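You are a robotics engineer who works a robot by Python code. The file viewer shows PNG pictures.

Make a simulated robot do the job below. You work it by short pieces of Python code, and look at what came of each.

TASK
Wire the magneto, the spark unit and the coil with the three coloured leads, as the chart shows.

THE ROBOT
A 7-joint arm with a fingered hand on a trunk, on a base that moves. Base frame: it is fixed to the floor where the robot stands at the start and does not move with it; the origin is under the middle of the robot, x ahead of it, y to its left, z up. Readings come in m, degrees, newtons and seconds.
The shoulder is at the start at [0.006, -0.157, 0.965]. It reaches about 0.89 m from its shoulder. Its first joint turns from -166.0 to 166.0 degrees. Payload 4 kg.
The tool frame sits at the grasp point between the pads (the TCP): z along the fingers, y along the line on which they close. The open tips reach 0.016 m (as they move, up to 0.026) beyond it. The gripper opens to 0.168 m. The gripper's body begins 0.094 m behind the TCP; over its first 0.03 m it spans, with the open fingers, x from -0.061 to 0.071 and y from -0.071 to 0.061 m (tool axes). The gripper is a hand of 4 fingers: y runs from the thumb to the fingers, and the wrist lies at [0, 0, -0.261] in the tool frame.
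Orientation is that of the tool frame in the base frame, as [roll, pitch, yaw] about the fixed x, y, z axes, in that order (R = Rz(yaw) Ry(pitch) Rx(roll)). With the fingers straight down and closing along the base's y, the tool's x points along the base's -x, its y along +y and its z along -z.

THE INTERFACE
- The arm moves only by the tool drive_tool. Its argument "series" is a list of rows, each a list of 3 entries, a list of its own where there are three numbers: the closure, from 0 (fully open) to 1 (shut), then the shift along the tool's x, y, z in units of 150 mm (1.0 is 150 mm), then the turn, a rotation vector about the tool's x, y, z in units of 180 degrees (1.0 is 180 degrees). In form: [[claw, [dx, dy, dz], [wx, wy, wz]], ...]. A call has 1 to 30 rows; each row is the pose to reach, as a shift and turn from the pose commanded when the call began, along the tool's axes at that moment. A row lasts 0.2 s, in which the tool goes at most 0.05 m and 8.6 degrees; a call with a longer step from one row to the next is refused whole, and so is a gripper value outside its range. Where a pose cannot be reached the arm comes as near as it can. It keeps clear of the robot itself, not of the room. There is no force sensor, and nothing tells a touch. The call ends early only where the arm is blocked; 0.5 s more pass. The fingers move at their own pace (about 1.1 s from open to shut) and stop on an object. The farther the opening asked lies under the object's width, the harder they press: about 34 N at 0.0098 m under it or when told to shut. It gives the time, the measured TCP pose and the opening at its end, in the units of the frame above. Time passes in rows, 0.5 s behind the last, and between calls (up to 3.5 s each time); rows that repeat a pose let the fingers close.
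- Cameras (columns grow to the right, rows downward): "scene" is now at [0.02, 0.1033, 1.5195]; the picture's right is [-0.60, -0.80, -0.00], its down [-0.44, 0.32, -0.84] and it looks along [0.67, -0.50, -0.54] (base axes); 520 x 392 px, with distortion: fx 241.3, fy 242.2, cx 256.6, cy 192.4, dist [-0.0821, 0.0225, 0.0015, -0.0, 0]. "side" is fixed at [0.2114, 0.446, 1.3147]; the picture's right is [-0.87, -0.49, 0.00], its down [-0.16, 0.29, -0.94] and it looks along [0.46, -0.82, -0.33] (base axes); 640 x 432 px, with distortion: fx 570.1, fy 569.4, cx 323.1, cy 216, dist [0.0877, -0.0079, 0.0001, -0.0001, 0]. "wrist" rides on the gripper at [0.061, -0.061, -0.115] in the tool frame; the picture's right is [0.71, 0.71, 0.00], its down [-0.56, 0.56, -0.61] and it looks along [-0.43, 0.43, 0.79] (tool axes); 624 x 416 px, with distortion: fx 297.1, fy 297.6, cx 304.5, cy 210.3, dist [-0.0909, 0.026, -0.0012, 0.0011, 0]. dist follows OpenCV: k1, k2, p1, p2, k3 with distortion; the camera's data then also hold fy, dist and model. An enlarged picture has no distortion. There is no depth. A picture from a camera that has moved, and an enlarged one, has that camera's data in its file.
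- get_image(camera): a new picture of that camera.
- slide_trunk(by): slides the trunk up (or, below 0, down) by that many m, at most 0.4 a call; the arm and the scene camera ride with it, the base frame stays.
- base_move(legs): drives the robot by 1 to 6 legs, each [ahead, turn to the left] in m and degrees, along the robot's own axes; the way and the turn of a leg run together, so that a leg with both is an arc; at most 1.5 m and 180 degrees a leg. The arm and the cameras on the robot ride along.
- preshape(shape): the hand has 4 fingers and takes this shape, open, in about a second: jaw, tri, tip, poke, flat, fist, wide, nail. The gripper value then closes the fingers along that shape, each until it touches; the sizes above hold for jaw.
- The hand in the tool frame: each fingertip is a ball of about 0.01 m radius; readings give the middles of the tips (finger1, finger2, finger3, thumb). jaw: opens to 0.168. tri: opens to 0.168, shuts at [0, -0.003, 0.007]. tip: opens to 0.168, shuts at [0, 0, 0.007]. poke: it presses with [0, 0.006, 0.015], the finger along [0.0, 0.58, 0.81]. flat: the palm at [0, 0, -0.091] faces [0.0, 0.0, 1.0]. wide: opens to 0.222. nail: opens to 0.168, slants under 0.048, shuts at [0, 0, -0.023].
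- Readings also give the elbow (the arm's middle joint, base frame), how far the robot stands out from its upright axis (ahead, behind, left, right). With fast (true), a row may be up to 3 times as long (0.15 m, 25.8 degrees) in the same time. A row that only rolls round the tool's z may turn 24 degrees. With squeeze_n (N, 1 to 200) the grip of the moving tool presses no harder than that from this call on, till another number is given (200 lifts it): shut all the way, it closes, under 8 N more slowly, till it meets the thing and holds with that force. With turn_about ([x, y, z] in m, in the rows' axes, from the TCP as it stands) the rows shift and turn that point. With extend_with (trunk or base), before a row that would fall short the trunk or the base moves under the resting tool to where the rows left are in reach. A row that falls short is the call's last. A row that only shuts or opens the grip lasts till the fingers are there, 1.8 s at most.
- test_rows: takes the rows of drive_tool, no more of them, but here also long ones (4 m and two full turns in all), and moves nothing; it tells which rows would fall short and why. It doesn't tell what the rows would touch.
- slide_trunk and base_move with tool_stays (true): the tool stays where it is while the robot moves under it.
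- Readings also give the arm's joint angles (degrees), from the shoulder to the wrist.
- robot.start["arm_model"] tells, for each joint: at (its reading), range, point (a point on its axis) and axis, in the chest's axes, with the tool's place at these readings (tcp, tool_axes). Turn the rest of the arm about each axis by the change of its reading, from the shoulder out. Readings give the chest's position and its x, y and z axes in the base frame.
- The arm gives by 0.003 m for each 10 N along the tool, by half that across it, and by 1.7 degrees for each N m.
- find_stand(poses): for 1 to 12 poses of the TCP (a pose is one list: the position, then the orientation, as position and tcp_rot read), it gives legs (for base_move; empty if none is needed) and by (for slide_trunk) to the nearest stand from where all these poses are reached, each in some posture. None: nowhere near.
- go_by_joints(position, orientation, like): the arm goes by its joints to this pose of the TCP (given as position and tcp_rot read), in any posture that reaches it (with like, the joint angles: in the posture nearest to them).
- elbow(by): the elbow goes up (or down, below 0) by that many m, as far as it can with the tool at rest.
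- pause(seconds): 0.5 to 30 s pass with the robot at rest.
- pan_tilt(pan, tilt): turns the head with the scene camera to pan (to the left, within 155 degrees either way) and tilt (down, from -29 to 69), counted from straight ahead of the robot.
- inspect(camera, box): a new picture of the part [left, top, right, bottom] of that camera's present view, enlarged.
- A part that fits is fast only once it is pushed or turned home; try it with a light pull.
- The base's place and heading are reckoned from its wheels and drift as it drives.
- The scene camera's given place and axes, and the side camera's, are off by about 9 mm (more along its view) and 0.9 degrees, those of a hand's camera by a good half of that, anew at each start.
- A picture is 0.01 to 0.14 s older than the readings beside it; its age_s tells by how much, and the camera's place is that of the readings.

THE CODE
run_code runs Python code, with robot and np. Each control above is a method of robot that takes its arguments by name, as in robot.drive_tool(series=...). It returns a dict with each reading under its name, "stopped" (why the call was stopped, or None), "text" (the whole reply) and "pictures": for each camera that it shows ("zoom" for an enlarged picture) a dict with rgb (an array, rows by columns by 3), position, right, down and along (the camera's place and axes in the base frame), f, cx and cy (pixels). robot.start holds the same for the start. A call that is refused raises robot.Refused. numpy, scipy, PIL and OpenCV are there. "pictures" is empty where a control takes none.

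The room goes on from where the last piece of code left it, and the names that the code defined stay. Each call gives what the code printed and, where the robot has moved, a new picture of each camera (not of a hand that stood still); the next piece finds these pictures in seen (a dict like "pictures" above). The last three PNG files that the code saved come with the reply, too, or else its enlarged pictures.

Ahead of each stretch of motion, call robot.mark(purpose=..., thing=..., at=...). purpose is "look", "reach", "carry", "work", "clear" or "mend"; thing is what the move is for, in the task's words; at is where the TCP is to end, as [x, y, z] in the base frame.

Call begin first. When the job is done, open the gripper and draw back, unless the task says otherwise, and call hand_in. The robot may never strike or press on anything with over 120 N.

Request:
begin()

```text
The code runs in /workdir/runs/start0.
clock: 0.0
position: [0.1165, -0.4126, 1.0845]
tcp_rot: [-180.0, 0.0, 179.9]
width: 0.168
shape: jaw
fingertips: [[0.0929, 0.0004, 0.007], [-0.0002, 0.0927, 0.0075], [-0.0927, 0.0004, 0.0071], [0.0001, -0.0941, 0.0064]]
joint angles: [108.9, -34.1, -7.7, 97.6, -31.8, 90.1, -133.0]
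elbow: [0.0065, -0.1578, 1.3098]
trunk travel left (down, up): [-0.529, 0.061]
robot x, y, heading: [0.0003, 0.0005, -0.2]
stands out: [0.26, 0.255, 0.267, 0.518]
chest position: [0.001, 0.0008, 1.0448]
chest axes: [[1.0, 0.0, 0.0001], [0.0, 1.0, 0.0001], [-0.0001, -0.0001, 1.0]]
head pan, tilt: [-36.6, 33.0]
at 0 s; pictures: scene, wrist, side
```

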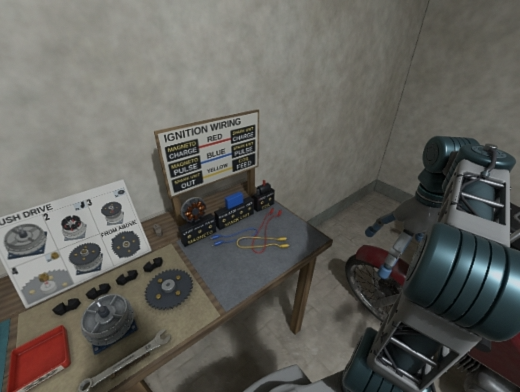

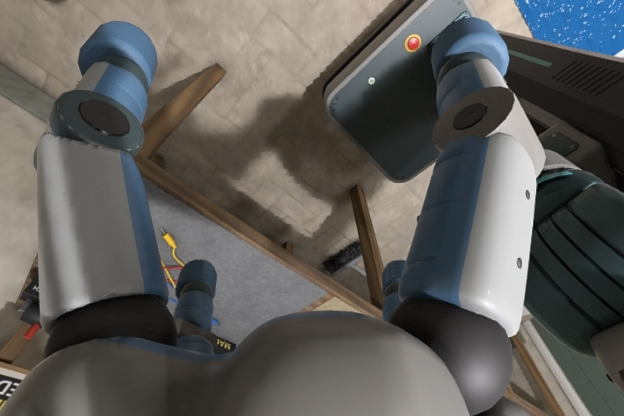

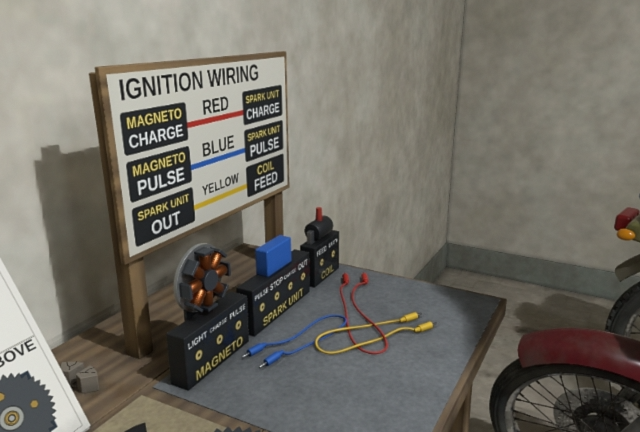

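```python
import numpy as np, cv2, json
from PIL import Image
print({k:(v if k not in('pictures',) else None) for k,v in robot.start.items()})
for c,p in robot.start['pictures'].items():
    print(c,{k:v for k,v in p.items() if k!='rgb'})
a=robot.inspect(camera='side',box=[160,200,350,400])
b=robot.inspect(camera='side',box=[230,250,450,390])
c=robot.inspect(camera='scene',box=[170,170,310,270])
for r in (a,b,c):
    print({k:(v if k!='rgb' else v.shape) for k,v in r['pictures']['zoom'].items()})
```

```text
{'stopped': None, 'text': 'clock: 0.0\nposition: [0.1165, -0.4126, 1.0845]\ntcp_rot: [-180.0, 0.0, 179.9]\nwidth: 0.168\nshape: jaw\nfingertips: [[0.0929, 0.0004, 0.007], [-0.0002, 0.0927, 0.0075], [-0.0927, 0.0004, 0.0071], [0.0001, -0.0941, 0.0064]]\njoint angles: [108.9, -34.1, -7.7, 97.6, -31.8, 90.1, -133.0]\nelbow: [0.0065, -0.1578, 1.3098]\ntrunk travel left (down, up): [-0.529, 0.061]\nrobot x, y, heading: [0.0003, 0.0005, -0.2]\nstands out: [0.26, 0.255, 0.267, 0.518]\nchest position: [0.001, 0.0008, 1.0448]\nchest axes: [[1.0, 0.0, 0.0001], [0.0, 1.0, 0.0001], [-0.0001, -0.0001, 1.0]]\nhead pan, tilt: [-36.6, 33.0]', 'clock': 0.0, 'position': [0.1165, -0.4126, 1.0845], 'tcp_rot': [-180.0, 0.0, 179.9], 'width': 0.168, 'shape': 'jaw', 'fingertips': [[0.0929, 0.0004, 0.007], [-0.0002, 0.0927, 0.0075], [-0.0927, 0.0004, 0.0071], [0.0001, -0.0941, 0.0064]], 'joint angles': [108.9, -34.1, -7.7, 97.6, -31.8, 90.1, -133.0], 'elbow': [0.0065, -0.1578, 1.3098], 'trunk travel left (down, up)': [-0.529, 0.061], 'robot x, y, heading': [0.0003, 0.0005, -0.2], 'stands out': [0.26, 0.255, 0.267, 0.518], 'chest position': [0.001, 0.0008, 1.0448], 'chest axes': [[1.0, 0.0, 0.0001], [0.0, 1.0, 0.0001], [-0.0001, -0.0001, 1.0]], 'head pan, tilt': [-36.6, 33.0], 'pictures': None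, 'arm_model': {'at': [108.91, -34.08, -7.66, 97.58, -31.83, 90.07, -133.0], 'range': [[-164.0, 164.0], [-135.0, 135.0], [-84.0, 118.0], [2.0, 147.0], [-84.0, 84.0], [-115.0, 115.0], [-172.0, 172.0]], 'point': [[0.0601, 0.0001, -0.1597], [0.0063, -0.157, -0.0797], [0.0063, -0.157, 0.0001], [0.0065, -0.1576, 0.2648], [0.0618, -0.3617, 0.3011], [0.1166, -0.4128, 0.3011], [0.1165, -0.4128, 0.2311]], 'axis': [[-0.0001, -0.0001, -1.0], [-0.0001, -0.0001, -1.0], [0.9651, 0.2617, -0.0001], [0.9651, 0.2617, -0.0001], [0.0003, -0.0014, -1.0], [0.682, 0.7313, -0.0008], [-0.0006, -0.0006, -1.0]], 'slides': [False, False, False, False, False, False, False], 'tcp': [0.1164, -0.4129, 0.0404], 'tool_axes': [[-1.0, 0.0001, 0.0006], [0.0001, 1.0, -0.0006], [-0.0006, -0.0006, -1.0]]}}
scene {'position': array([0.02  , 0.1033, 1.5195]), 'right': array([-5.967e-01, -8.024e-01, -1.000e-04]), 'down': array([-0.4366,  0.3248, -0.839 ]), 'along': array([ 0.6732, -0.5006, -0.5442]), 'f': 241.3, 'cx': 256.6, 'cy': 192.4, 'fy': 242.2, 'dist': array([-0.0821,  0.0225,  0.0015, -0.    ,  0.    ]), 'model': 'radial', 'age_s': 0.116}
wrist {'position': array([ 0.055 , -0.4746,  1.1997]), 'right': array([-7.071e-01,  7.072e-01, -5.000e-04]), 'down': array([0.5583, 0.5586, 0.6134]), 'along': array([ 0.434 ,  0.4336, -0.7897]), 'f': 297.1, 'cx': 304.5, 'cy': 210.3, 'fy': 297.6, 'dist': array([-0.0909,  0.026 , -0.0012,  0.0011,  0.    ]), 'model': 'radial', 'age_s': 0.12}
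side {'position': array([0.2114, 0.446 , 1.3147]), 'right': array([-0.8707, -0.4919,  0.    ]), 'down': array([-0.1617,  0.2863, -0.9444]), 'along': array([ 0.4645, -0.8223, -0.3288]), 'f': 570.1, 'cx': 323.1, 'cy': 216.0, 'fy': 569.4, 'dist': array([ 0.0877, -0.0079,  0.0001, -0.0001,  0.    ]), 'model': 'radial', 'age_s': 0.135}
{'position': array([0.2114, 0.446 , 1.3147]), 'right': array([-0.8707, -0.4919,  0.    ]), 'down': array([-0.1617,  0.2863, -0.9444]), 'along': array([ 0.4645, -0.8223, -0.3288]), 'f': 1249.4, 'cx': 467.9, 'cy': 35.0, 'age_s': 0.135, 'rgb': (435, 640, 3)}
{'position': array([0.2114, 0.446 , 1.3147]), 'right': array([-0.8707, -0.4919,  0.    ]), 'down': array([-0.1617,  0.2863, -0.9444]), 'along': array([ 0.4645, -0.8223, -0.3288]), 'f': 1665.0, 'cx': 271.0, 'cy': -84.3, 'age_s': 0.135, 'rgb': (435, 640, 3)}
{'position': array([0.02  , 0.1033, 1.5195]), 'right': array([-5.967e-01, -8.024e-01, -1.000e-04]), 'down': array([-0.4366,  0.3248, -0.839 ]), 'along': array([ 0.6732, -0.5006, -0.5442]), 'f': 882.7, 'cx': 322.4, 'cy': 93.4, 'age_s': 0.116, 'rgb': (392, 520, 3)}
at 0 s; pictures: 002_zoom.png, 003_zoom.png, 004_zoom.png
```

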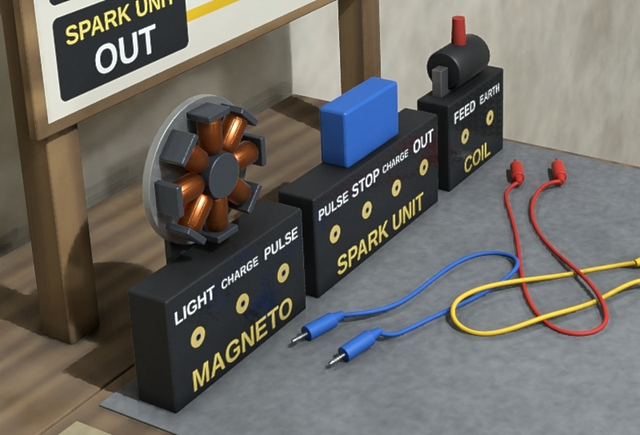

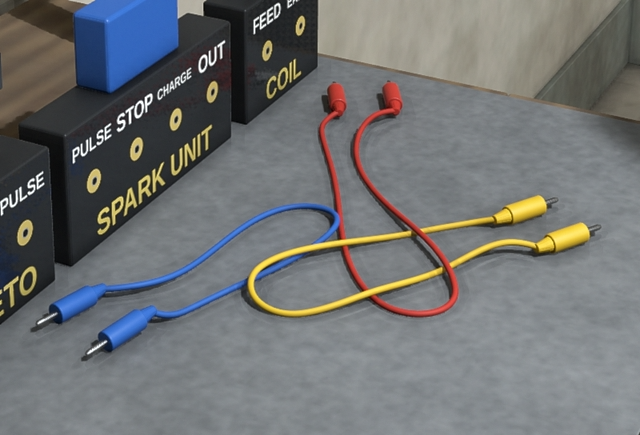

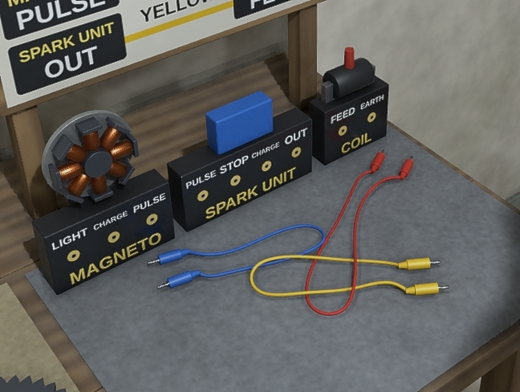

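```python
import os
def ray(cam,u,v):
    x=(u-cam['cx'])/cam['f']; y=(v-cam['cy'])/cam.get('fy',cam['f'])
    if cam.get('dist') is not None:
        K=np.array([[cam['f'],0,cam['cx']],[0,cam.get('fy',cam['f']),cam['cy']],[0,0,1]])
        x,y=cv2.undistortPointsIter(np.array([[[u,v]]],float),K,np.array(cam['dist'],float),None,None,(3,50,1e-9))[0,0]
    d=np.array(cam['right'])*x+np.array(cam['down'])*y+np.array(cam['along'])
    return np.array(cam['position'],float),d/np.linalg.norm(d)
def proj(cam,P):
    P=np.atleast_2d(P)-np.array(cam['position'])
    X=np.stack([P@cam['right'],P@cam['down'],P@cam['along']],1)
    K=np.array([[cam['f'],0,cam['cx']],[0,cam.get('fy',cam['f']),cam['cy']],[0,0,1]])
    d=np.array(cam['dist'],float) if cam.get('dist') is not None else np.zeros(5)
    return cv2.projectPoints(X.reshape(-1,1,3),np.zeros(3),np.zeros(3),K,d)[0].reshape(-1,2)
def tri(*rays):
    A=np.zeros((3,3));b=np.zeros(3)
    for o,d in rays:
        M=np.eye(3)-np.outer(d,d);A+=M;b+=M@o
    p=np.linalg.solve(A,b)
    return p,[float(np.linalg.norm(np.cross(p-o,d))) for o,d in rays]
def onz(cam,u,v,z):
    o,d=ray(cam,u,v);return o+d*(z-o[2])/d[2]
def zoom(cam,box):
    return robot.inspect(camera=cam,box=list(map(float,box)))['pictures']['zoom']
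def save(p,name,s=1):
    im=p['rgb'] if isinstance(p,dict) else p
    if s!=1: im=cv2.resize(im,None,fx=s,fy=s,interpolation=cv2.INTER_CUBIC)
    Image.fromarray(im).save(name)
np.set_printoptions(precision=4,suppress=True,linewidth=160)
Z={}
Z['s1']=zoom('side',[165,300,271,372])
Z['s2']=zoom('side',[243,245,349,317])
Z['s3']=zoom('side',[335,290,441,362])
for k in ('s1','s2','s3'): save(Z[k],k+'.png',2)
```

```text
at 0 s; pictures: s1.png, s2.png, s3.png
```

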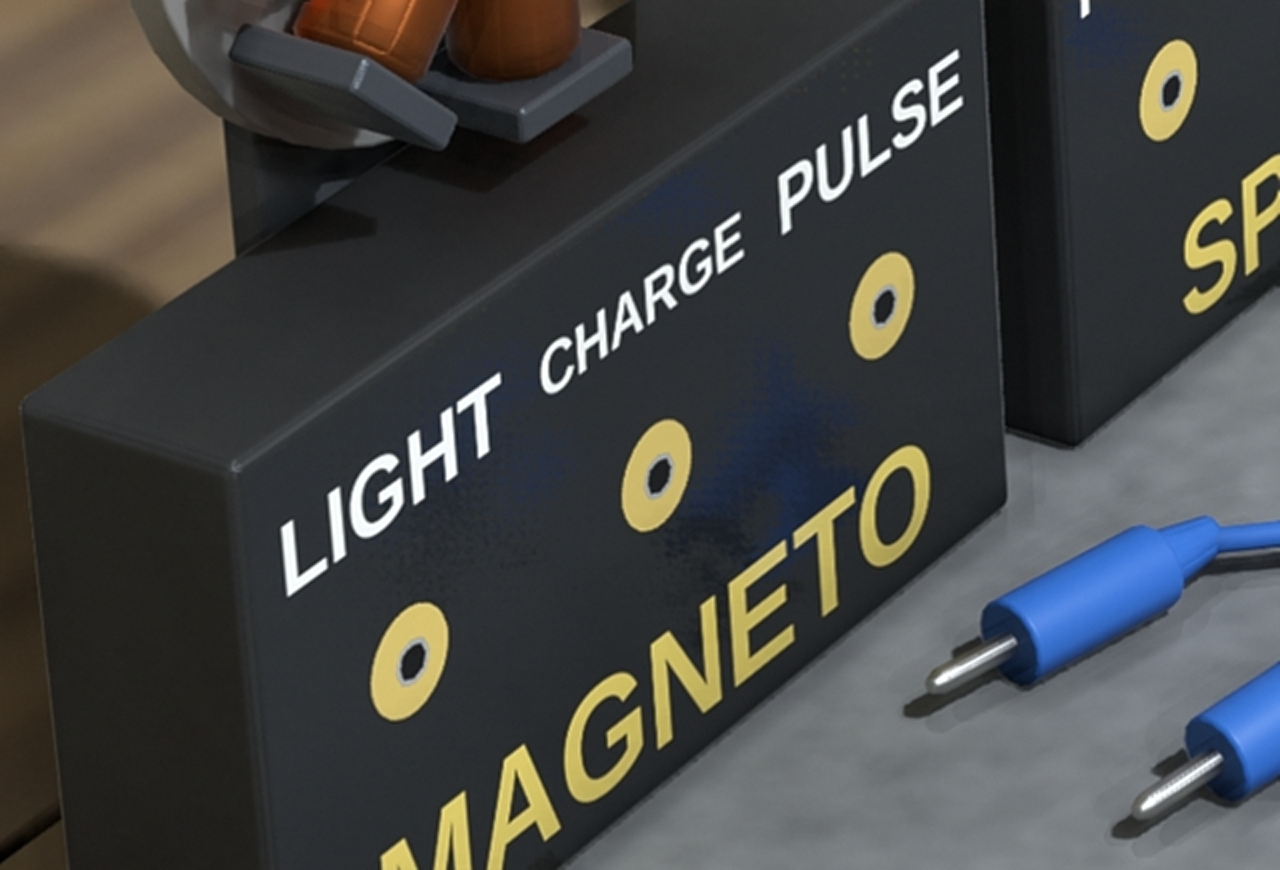

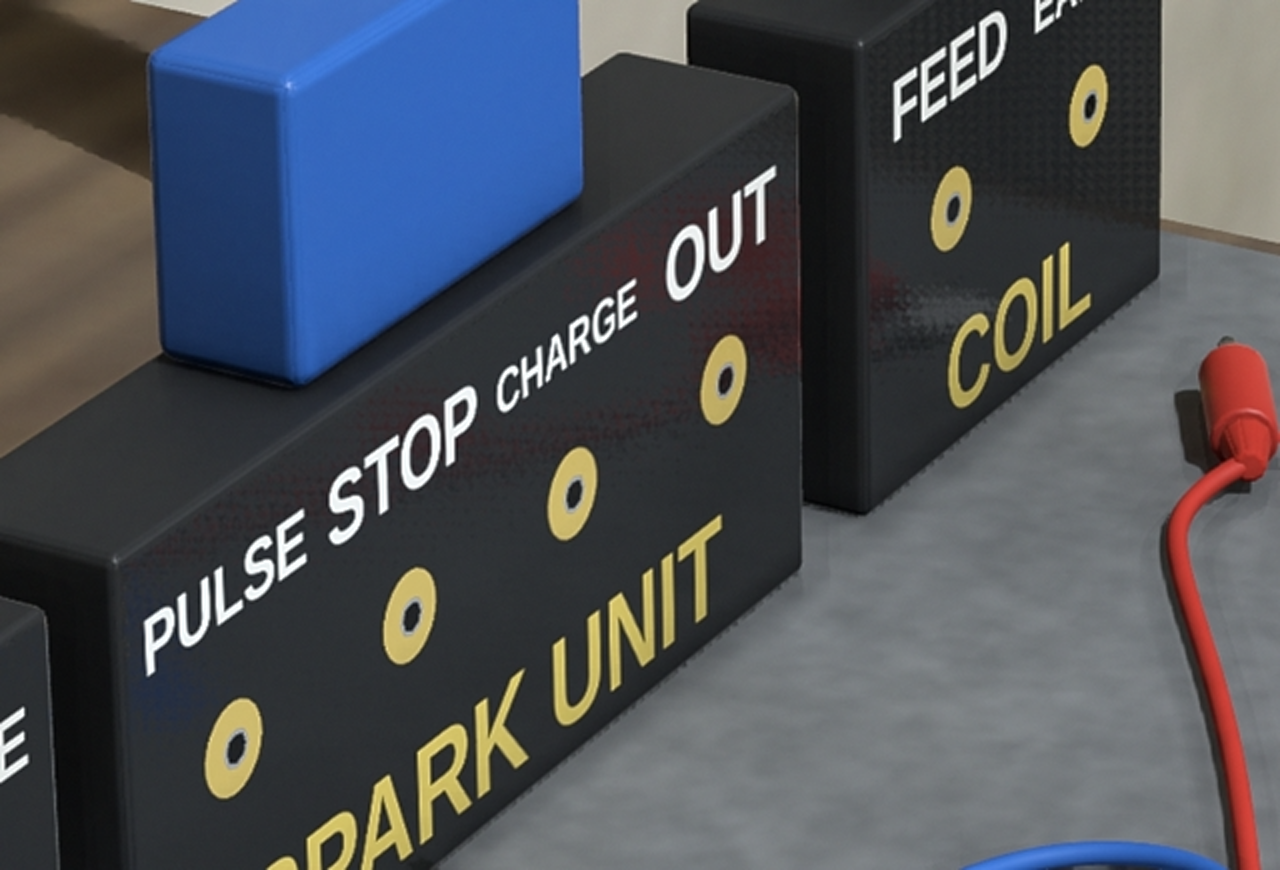

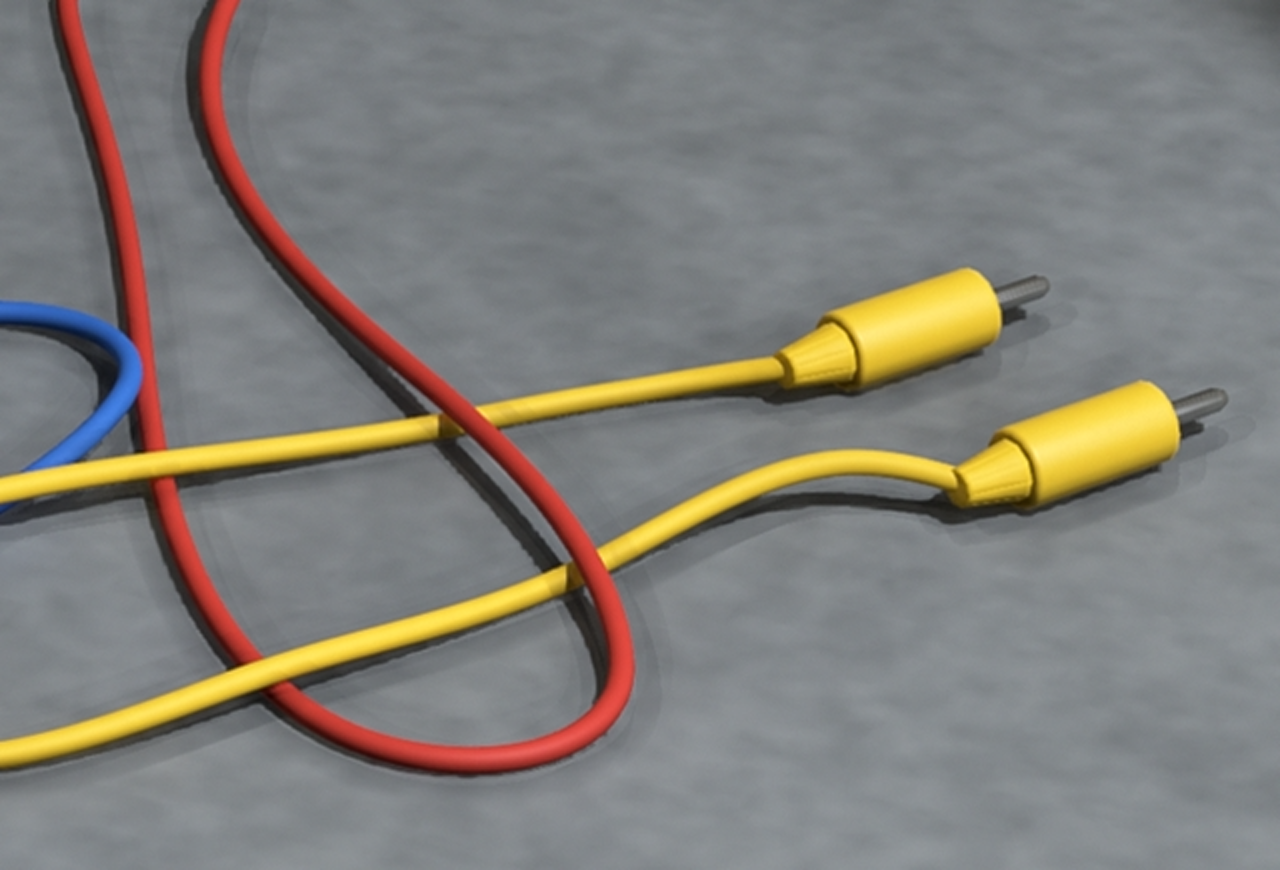

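```python
Z['c1']=zoom('scene',[175,205,260,270])
Z['c2']=zoom('scene',[213,180,298,245])
Z['c3']=zoom('scene',[215,200,300,265])
for k in ('c1','c2','c3'): save(Z[k],k+'.png',2)
```

```text
at 0 s; pictures: c1.png, c2.png, c3.png
```

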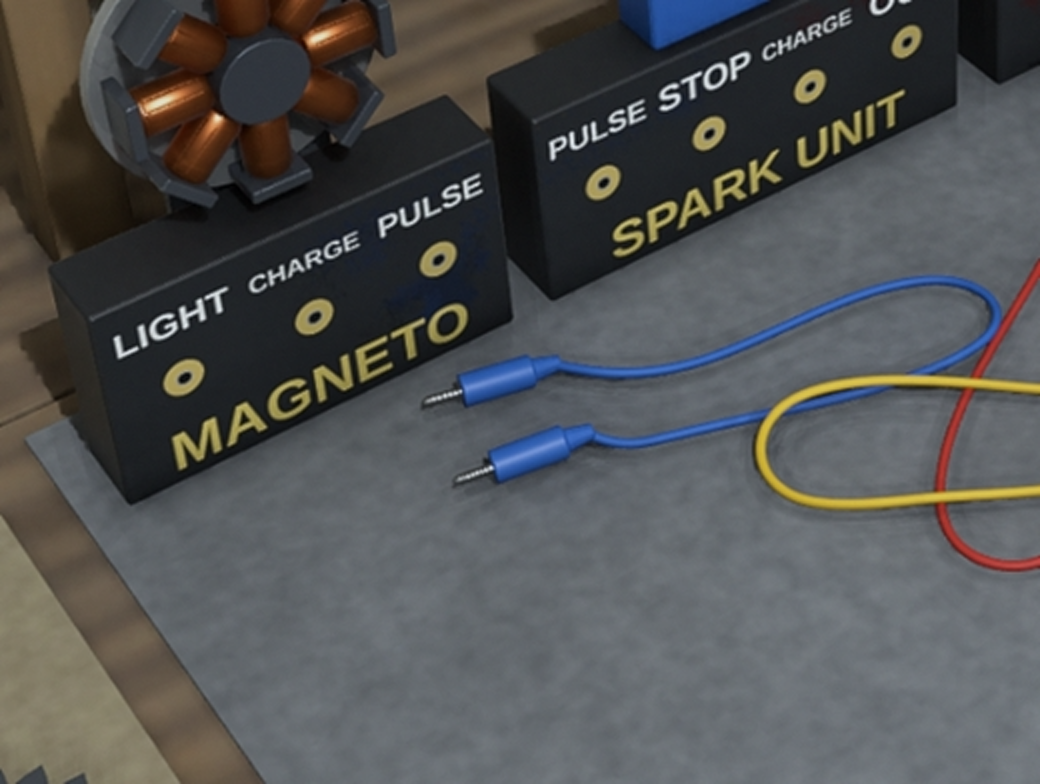

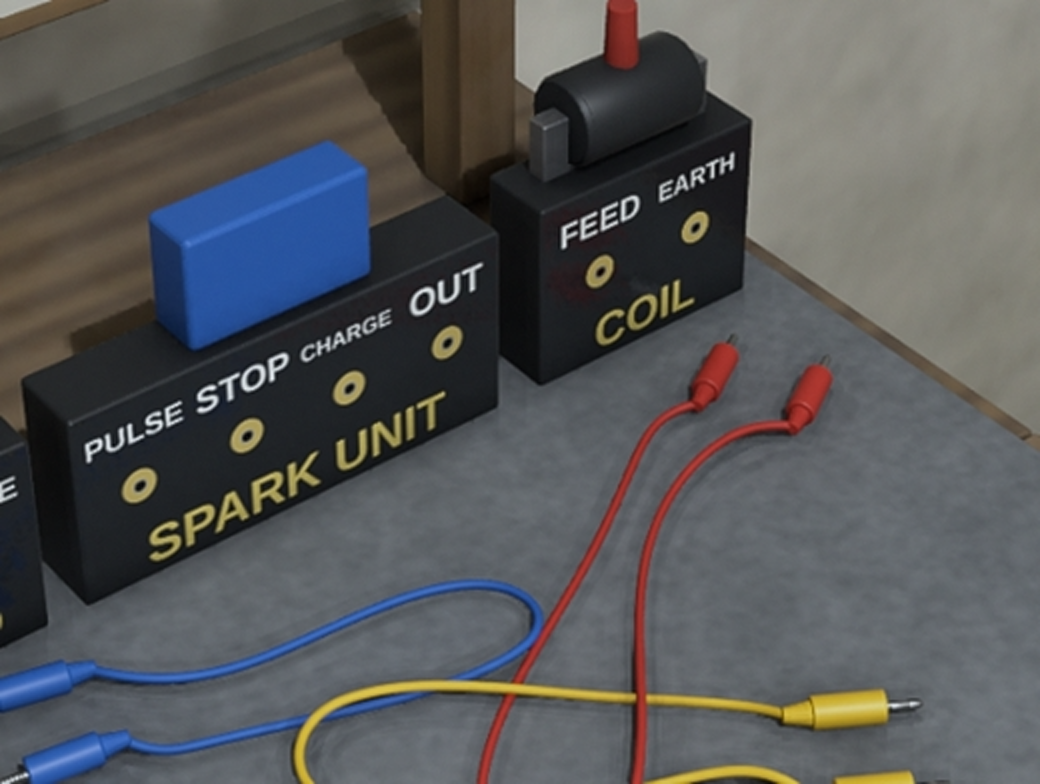

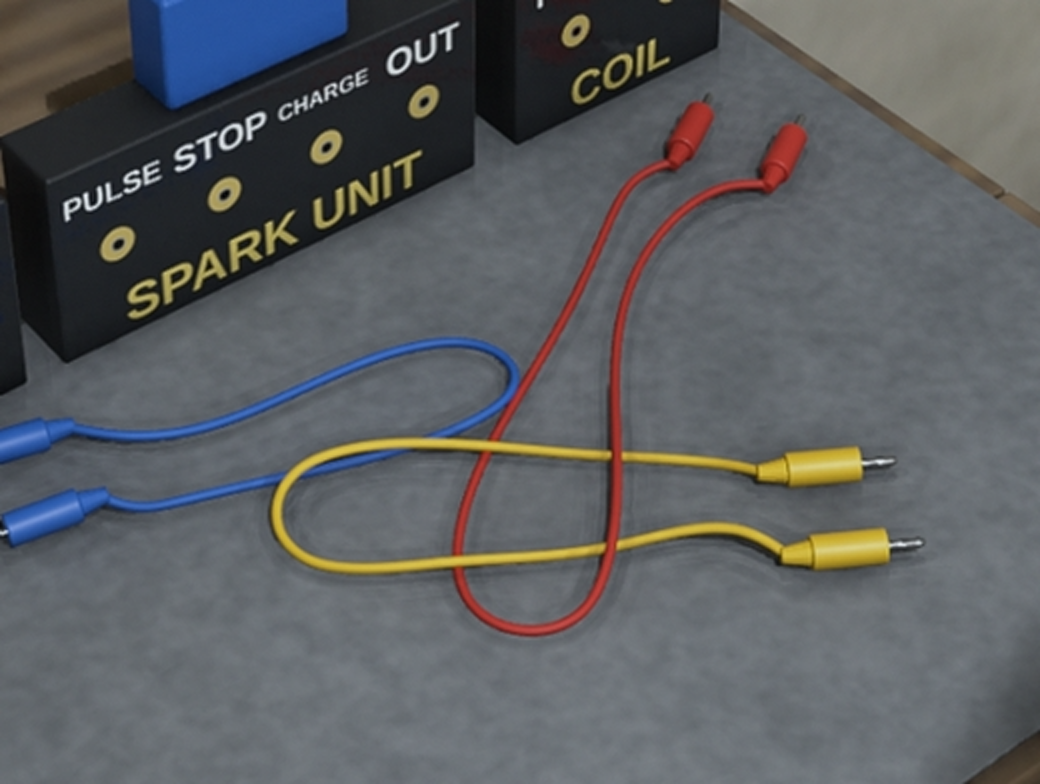

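```python
def R2(k,u,v,s=2): return ray(Z[k],(u+0.5)/s-0.5,(v+0.5)/s-0.5)
pts={
'M_light':(('s1',410,661),('c1',184,377)),
'M_charge':(('s1',657,475),('c1',314,317)),
'M_pulse':(('s1',882,305),('c1',438,259)),
'S_pulse':(('s2',234,748),('c2',139,485)),
'S_stop':(('s2',410,616),('c2',247,435)),
'S_charge':(('s2',573,493),('c2',349,388)),
'S_out':(('s2',724,379),('c2',447,342)),
'C_feed':(('s2',951,208),('c2',600,271)),
'C_earth':(('s2',1088,106),('c2',695,227)),
'b1tip':(('s1',930,686),('c1',422,404)),
'b2tip':(('s1',1135,811),('c1',454,482)),
'y1tip':(('s3',1049,285),('c3',895,461)),
'y2tip':(('s3',1227,397),('c3',923,542)),
'y1back':(('s3',783,368),('c3',757,473)),
'y2back':(('s3',957,487),('c3',781,556)),
'Mtopfl':(('s1',235,466),('c1',92,318)),
'Mtopbl':(('s1',22,405),('c1',50,266)),
'Mbotr':(('s1',1005,505),('c1',512,319)),
'Sbotl':(('s1',1076,447),('c1',555,299)),
'Stopl':(('s2',115,562),('c2',65,426)),
'Stopr':(('s2',797,92),('c2',497,235)),
'Sbotr':(('s2',801,570),('c2',497,408)),
'Cbotl':(('s2',866,514),('c2',542,384)),
'Cbotr':(('s2',1159,275),('c2',743,290)),
'Ctopl':(('s2',861,43),('c2',542,212)),
'r1tip':(('s2',1226,338),('c2',735,335)),
'r1back':(('s2',1252,466),('c2',699,403)),
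}
P0={}
for k,v in pts.items():
    p,e=tri(*[R2(*x) for x in v]);P0[k]=p;print(k,p,np.round(e,4))
```

```text
M_light [ 0.7362 -0.1005  0.8506] [0.0091 0.0091]
M_charge [ 0.7358 -0.1473  0.8519] [0.0092 0.0092]
M_pulse [ 0.736  -0.1943  0.853 ] [0.0093 0.0093]
S_pulse [ 0.7359 -0.2601  0.8547] [0.0096 0.0096]
S_stop [ 0.7363 -0.3053  0.8553] [0.0097 0.0097]
S_charge [ 0.7361 -0.3493  0.8565] [0.0097 0.0097]
S_out [ 0.7365 -0.3939  0.8573] [0.0099 0.0099]
C_feed [ 0.7372 -0.4672  0.8584] [0.01 0.01]
C_earth [ 0.7374 -0.5151  0.8592] [0.0102 0.0102]
b1tip [ 0.7135 -0.1719  0.8143] [0.0095 0.0095]
b2tip [ 0.6752 -0.1638  0.8128] [0.0096 0.0096]
y1tip [ 0.5122 -0.4306  0.8221] [0.0107 0.0107]
y2tip [ 0.4786 -0.4118  0.8222] [0.0108 0.0108]
y1back [ 0.5375 -0.3906  0.8205] [0.0103 0.0103]
y2back [ 0.5038 -0.3719  0.8203] [0.0103 0.0103]
Mtopfl [ 0.7377 -0.0762  0.8896] [0.0085 0.0085]
Mtopbl [ 0.7705 -0.0751  0.8889] [0.0086 0.0086]
Mbotr [ 0.7376 -0.2199  0.8092] [0.0102 0.0102]
Sbotl [ 0.7386 -0.238   0.8084] [0.0101 0.0101]
Stopl [ 0.7349 -0.2338  0.8951] [0.0089 0.0089]
Stopr [ 0.7362 -0.4171  0.8973] [0.0094 0.0094]
Sbotr [ 0.7372 -0.4174  0.8138] [0.0103 0.0103]
Cbotl [ 0.7385 -0.4403  0.8139] [0.0106 0.0106]
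Cbotr [ 0.7377 -0.5423  0.8166] [0.0101 0.0101]
Ctopl [ 0.7375 -0.4391  0.8977] [0.0096 0.0096]
r1tip [ 0.7104 -0.515   0.8218] [0.0104 0.0104]
r1back [ 0.6861 -0.4768  0.82  ] [0.0109 0.0109]
at 0 s; pictures: none, as the robot has not moved
```

```python
Z['h']=zoom('scene',[350,130,520,300]); save(Z['h'],'h.png',2)
Z['t']=zoom('scene',[130,90,390,392]); save(Z['t'],'t.png',2)
Z['w1']=zoom('wrist',[120,190,290,370]); save(Z['w1'],'w1.png',2)
```

```text
at 0 s; pictures: h.png, t.png, w1.png
```

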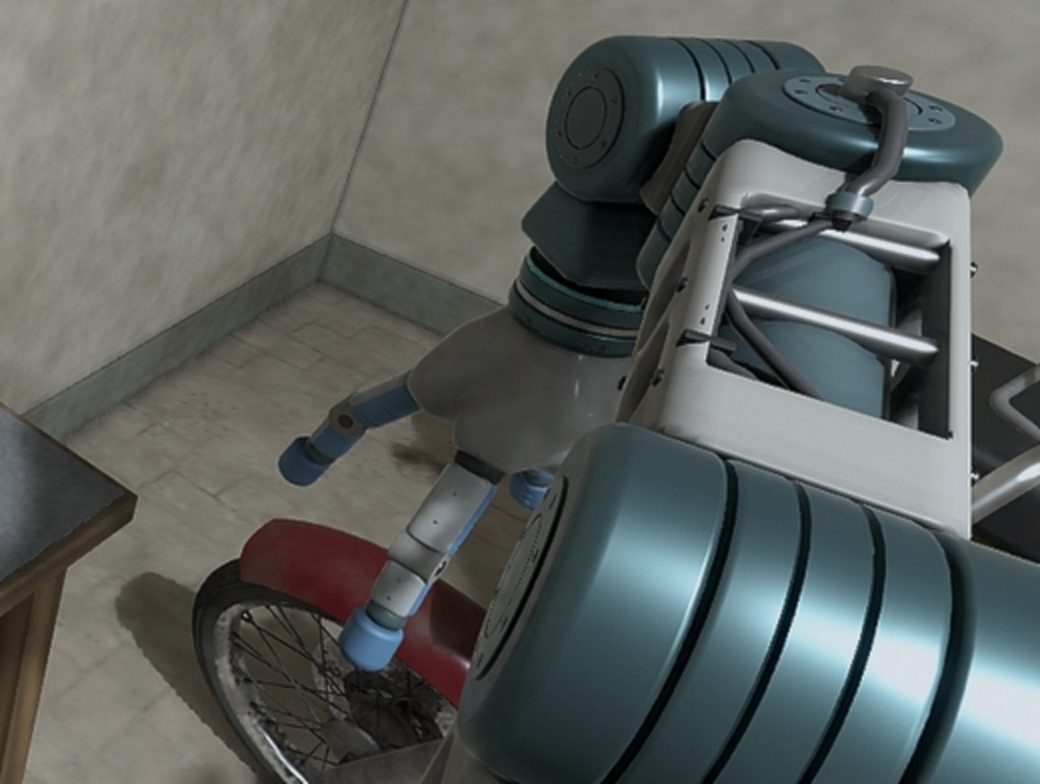

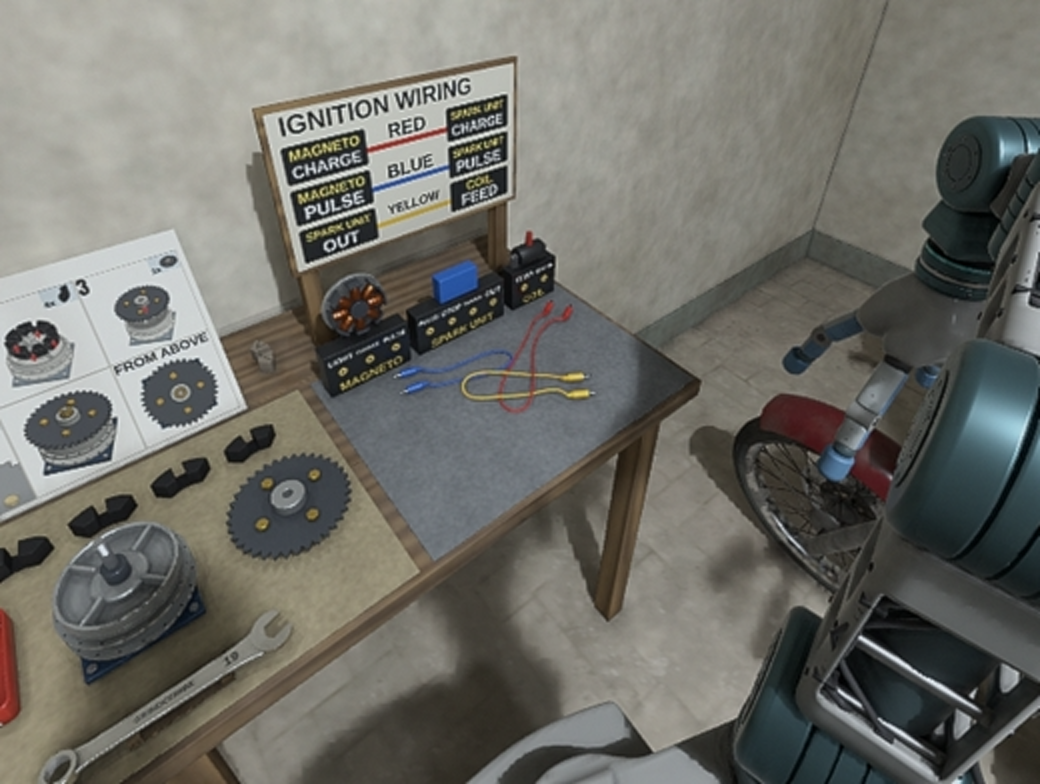

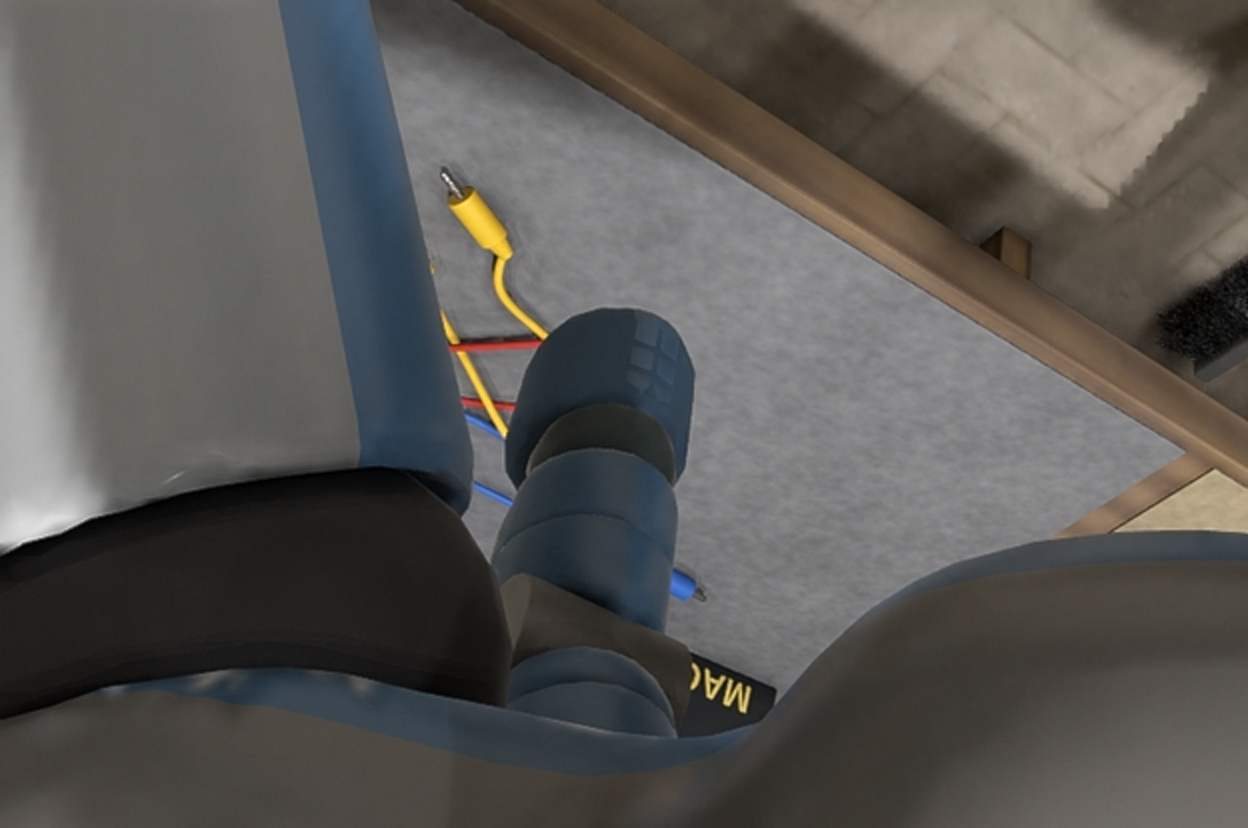

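```python
from scipy.spatial.transform import Rotation as Rot
from scipy.optimize import least_squares
def Rm(rpy): return Rot.from_euler('xyz',rpy,degrees=True).as_matrix()
def corr(cam,prm):
    c=dict(cam); R=np.stack([cam['right'],cam['down'],cam['along']],1)
    U,_,V=np.linalg.svd(R);R=U@V
    c['position']=np.array(cam['position'])+R@prm[:3]
    R=R@Rot.from_rotvec(prm[3:]).as_matrix()
    c['right'],c['down'],c['along']=R.T
    return c
def px(u,v,s=2): return np.array([(u+0.5)/s-0.5,(v+0.5)/s-0.5])
Z['w0']=robot.start['pictures']['wrist']
obs=[]
for k,v in pts.items():
    for (im,u,w) in v: obs.append((k,im,px(u,w),0.7))
obs+=[('y2tip','w1',px(442,168),0.8),('y2back','w1',px(505,255),1),('b2tip','w1',px(707,598),1)]
Z['s4']=zoom('side',[410,260,516,332]);save(Z['s4'],'s4.png',2)
Z['c4']=zoom('scene',[280,210,365,275]);save(Z['c4'],'c4.png',2)
Z['c5']=zoom('scene',[345,200,430,295]);save(Z['c5'],'c5.png',2)
```

```text
at 0 s; pictures: s4.png, c4.png, c5.png
```

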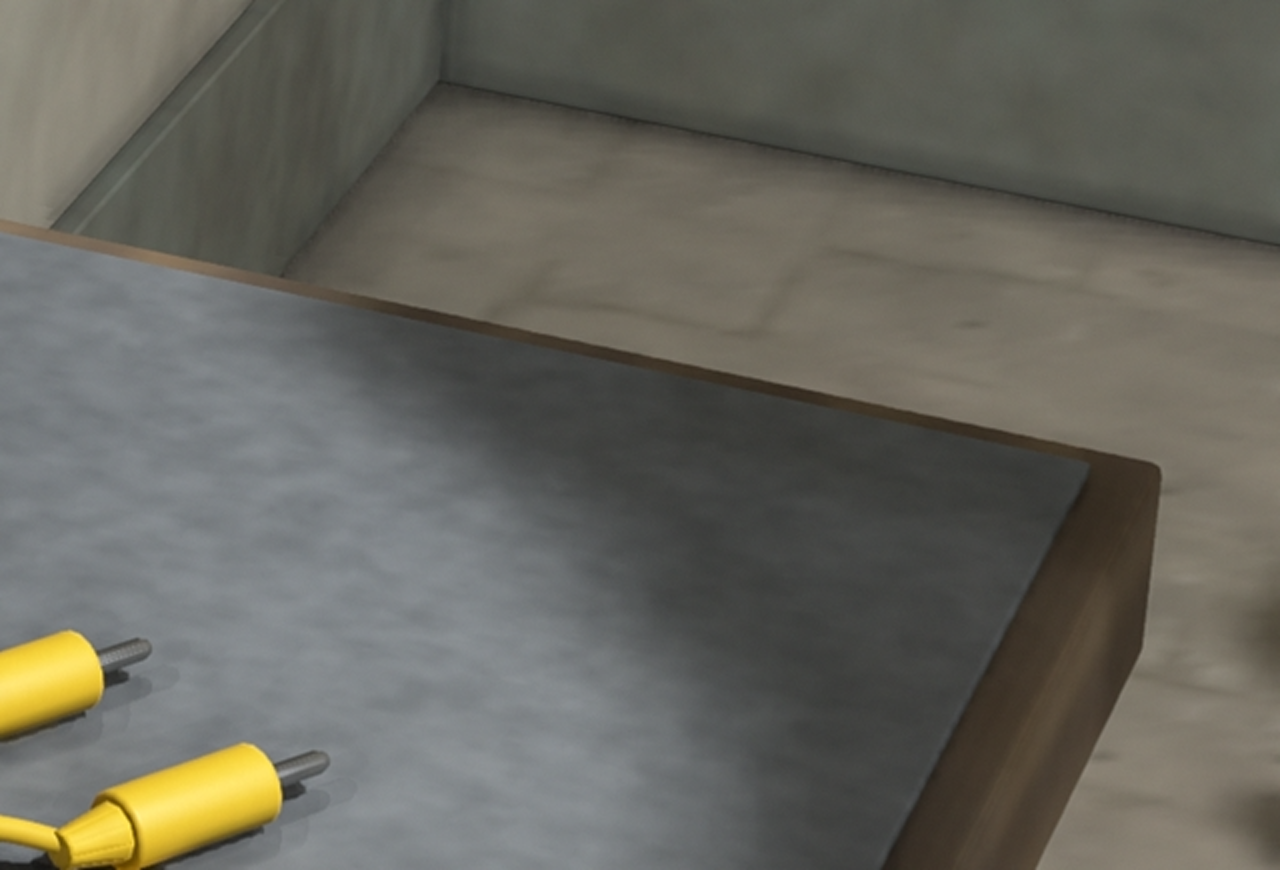

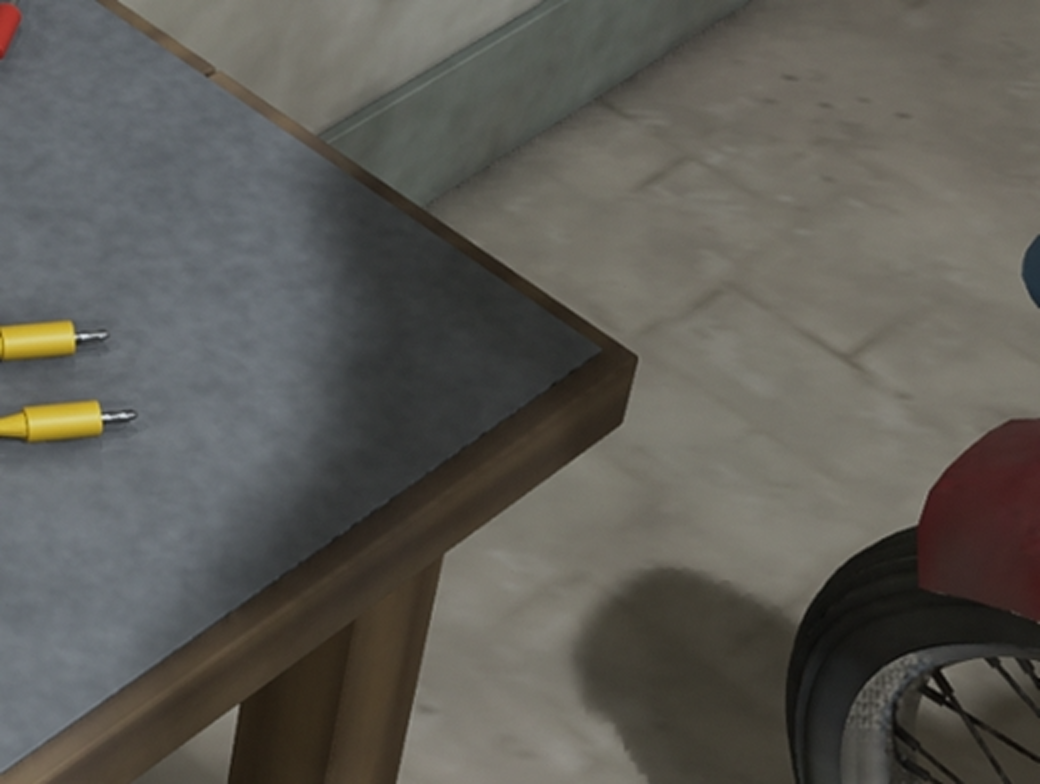

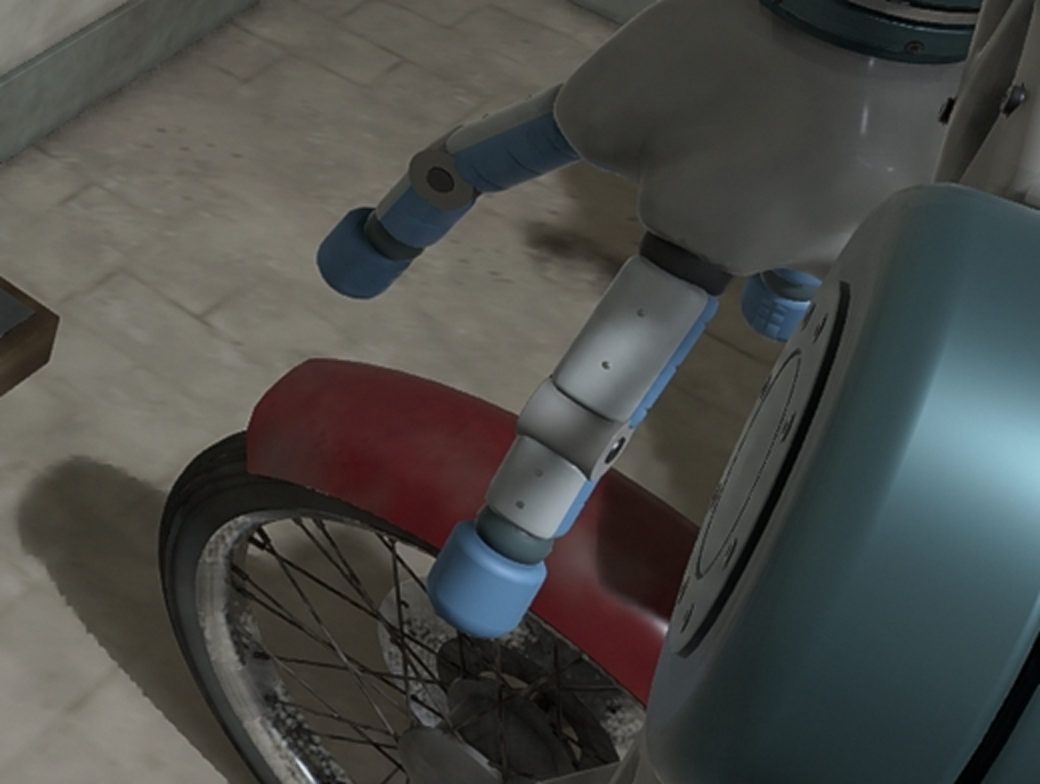

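```python
st=robot.start
Rt=Rm(st['tcp_rot']);pt=np.array(st['position'])
tips=np.array(st['fingertips'])@Rt.T+pt
print('tips in c5',proj(Z['c5'],tips)*2+.5,'w1',proj(Z['w1'],tips)*2+.5,'w0',proj(Z['w0'],tips))
obs+=[('matFR','s4',px(1090,462),1),('matFR','c4',px(601,349),1),('tabFR','s4',px(1161,466),1.5),('tabFR','c4',px(638,357),1),
      ('room','s4',px(440,83),1.5),('room','h',px(318,281),1.0),('matFL','t',px(433,559),1),('matFL','w1',px(1189,453),1),
      ('f3','c5',px(360,262),4),('f2','c5',px(484,596),5),('Mbotl','c1',px(133,503),1),('Mbotl','w1',px(776,688),1.5)]
names=sorted({o[0] for o in obs})
camof=lambda im:{'s':0,'c':1,'h':1,'t':1,'w':2}[im[0]]
X0={}
for n in names:
    rs=[ray(Z[im],*uv) for (k,im,uv,s) in obs if k==n]
    X0[n]=tri(*rs)[0] if len(rs)>1 else None
X0['f3']=tips[2];X0['f2']=tips[1]
sock=[n for n in names if n[1]=='_']
def unpack(x):
    return x[:18].reshape(3,6),x[18:21],dict(zip(names,x[21:].reshape(-1,3)))
def res(x):
    C,h,X=unpack(x);r=[]
    cams={im:corr(Z[im],C[camof(im)]) for im in {o[1] for o in obs}}
    for k,im,uv,s in obs: r+=list((proj(cams[im],X[k])[0]-uv)/s)
    for i,sc in enumerate((1,1,0.55)):
        r+=list(C[i,:3]/(np.array([.004,.004,.007])*sc))+list(C[i,3:]/(np.radians(.55)*sc))
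    for n in sock: r.append((X[n][2]-h[0])/.0003)
    for n in ('matFR','matFL','Mbotl','Mbotr','Sbotl','Sbotr','Cbotl','Cbotr'): r.append((X[n][2]-h[1])/.001)
    for n in ('b1tip','b2tip','y1tip','y2tip','y1back','y2back','r1tip','r1back'): r.append((X[n][2]-h[2])/.001)
    r.append(X['room'][2]/.003)
    r+=list((X['f3']-tips[2])/.002)+list((X['f2']-tips[1])/.002)
    return np.array(r)
x0=np.r_[np.zeros(18),.85,.81,.817,np.concatenate([X0[n] for n in names])]
sol=least_squares(res,x0,x_scale=0.01,loss='soft_l1')
C,h,X=unpack(sol.x);print(sol.cost,h);print(C[:,:3],np.degrees(C[:,3:]))
for n in names: print(n,X[n])
r=res(sol.x);print([(o[0],o[1],np.round(r[2*i:2*i+2],1)) for i,o in enumerate(obs) if abs(r[2*i:2*i+2]).max()>1.5])
cov=np.linalg.inv(sol.jac.T@sol.jac);print(np.sqrt(np.diag(cov))[:27])
```

```text
tips in c5 [[1010.9154  705.5387]
 [ 484.8197  642.4901]
 [ 364.0971  306.7457]
 [ 795.6885  345.3141]] w1 [[1864.4195 -585.7689]
 [1527.8382  400.6261]
 [ 641.1677  402.1793]
 [ 297.4674 -603.3862]] w0 [[476.2735  61.3888]
 [405.3484 280.4222]
 [204.9013 280.6769]
 [133.2042  58.0873]]
13.195224812831125 [0.8467 0.8023 0.8079]
[[-0.0015  0.0033  0.0047]
 [-0.0012  0.0061 -0.008 ]
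 [-0.0005  0.001   0.0023]] [[ 0.0336 -0.5806  0.0721]
 [-0.5022 -0.0691 -0.2358]
 [-0.1227 -0.2181  0.0437]]
C_earth [ 0.7454 -0.5139  0.8466]
C_feed [ 0.7441 -0.4646  0.8467]
Cbotl [ 0.7447 -0.4371  0.8021]
Cbotr [ 0.7472 -0.5432  0.8027]
Ctopl [ 0.7442 -0.4362  0.8864]
M_charge [ 0.7343 -0.1377  0.8467]
M_light [ 0.733  -0.0901  0.8467]
M_pulse [ 0.7358 -0.1854  0.8467]
Mbotl [ 0.7338 -0.0649  0.8025]
Mbotr [ 0.7377 -0.2112  0.8022]
Mtopbl [ 0.7658 -0.0639  0.8858]
Mtopfl [ 0.7337 -0.0654  0.8863]
S_charge [ 0.7403 -0.3439  0.8467]
S_out [ 0.7418 -0.3895  0.8467]
S_pulse [ 0.7377 -0.2526  0.8467]
S_stop [ 0.739  -0.2984  0.8467]
Sbotl [ 0.7391 -0.2293  0.8014]
Sbotr [ 0.743  -0.4138  0.8024]
Stopl [ 0.7359 -0.2255  0.8881]
Stopr [ 0.7424 -0.4135  0.8866]
b1tip [ 0.7131 -0.163   0.8084]
b2tip [ 0.6745 -0.1548  0.8072]
f2 [ 0.1159 -0.3205  1.0773]
f3 [ 0.2093 -0.413   1.0782]
matFL [ 0.4013 -0.0583  0.8024]
matFR [ 0.4145 -0.5722  0.8023]
r1back [ 0.6929 -0.4752  0.8072]
r1tip [ 0.7189 -0.5151  0.8082]
room [ 1.0824 -2.4089  0.0001]
tabFR [ 0.4056 -0.5822  0.7994]
y1back [ 0.5431 -0.3899  0.808 ]
y1tip [ 0.5184 -0.4318  0.8082]
y2back [ 0.509  -0.3711  0.8079]
y2tip [ 0.4846 -0.4137  0.8079]
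[('Cbotr', 'c2', array([-0.1, -1.6]))]
[0.0037 0.0033 0.0064 0.0026 0.0044 0.0032 0.0032 0.0034 0.0051 0.0043 0.0049 0.0037 0.0021 0.0023 0.0037 0.0042 0.0052 0.0043 0.0045 0.0047 0.0047 0.0064
 0.0045 0.0045 0.0063 0.0044 0.0045]
at 0 s; pictures: none, as the robot has not moved
```

```python
C0=C.copy();XB=dict(X)
robot.mark(purpose='reach',thing='plug of the first lead',at=[0.50,-0.39,0.82])
r=robot.preshape(shape='tip');print(r['text'])
Z['h2']=zoom('scene',[330,170,470,300]); save(Z['h2'],'h2.png',2)
```

```text
clock: 0.9
position: [0.1165, -0.4126, 1.0845]
tcp_rot: [-180.0, 0.0, 179.9]
width: 0.168
shape: tip
fingertips: [[0.1201, 0.0007, -0.0093], [-0.0002, 0.0927, 0.0075], [-0.1205, -0.0003, -0.0094], [0.0001, -0.0941, 0.0064]]
joint angles: [108.9, -34.1, -7.7, 97.6, -31.8, 90.1, -133.0]
elbow: [0.0065, -0.1578, 1.3098]
trunk travel left (down, up): [-0.529, 0.061]
robot x, y, heading: [0.0003, 0.0005, -0.2]
stands out: [0.26, 0.255, 0.267, 0.518]
chest position: [0.001, 0.0008, 1.0448]
chest axes: [[1.0, 0.0, 0.0001], [0.0, 1.0, 0.0001], [-0.0001, -0.0001, 1.0]]
head pan, tilt: [-36.6, 33.0]
at 1 s; pictures: scene, wrist, side, h2.png
```

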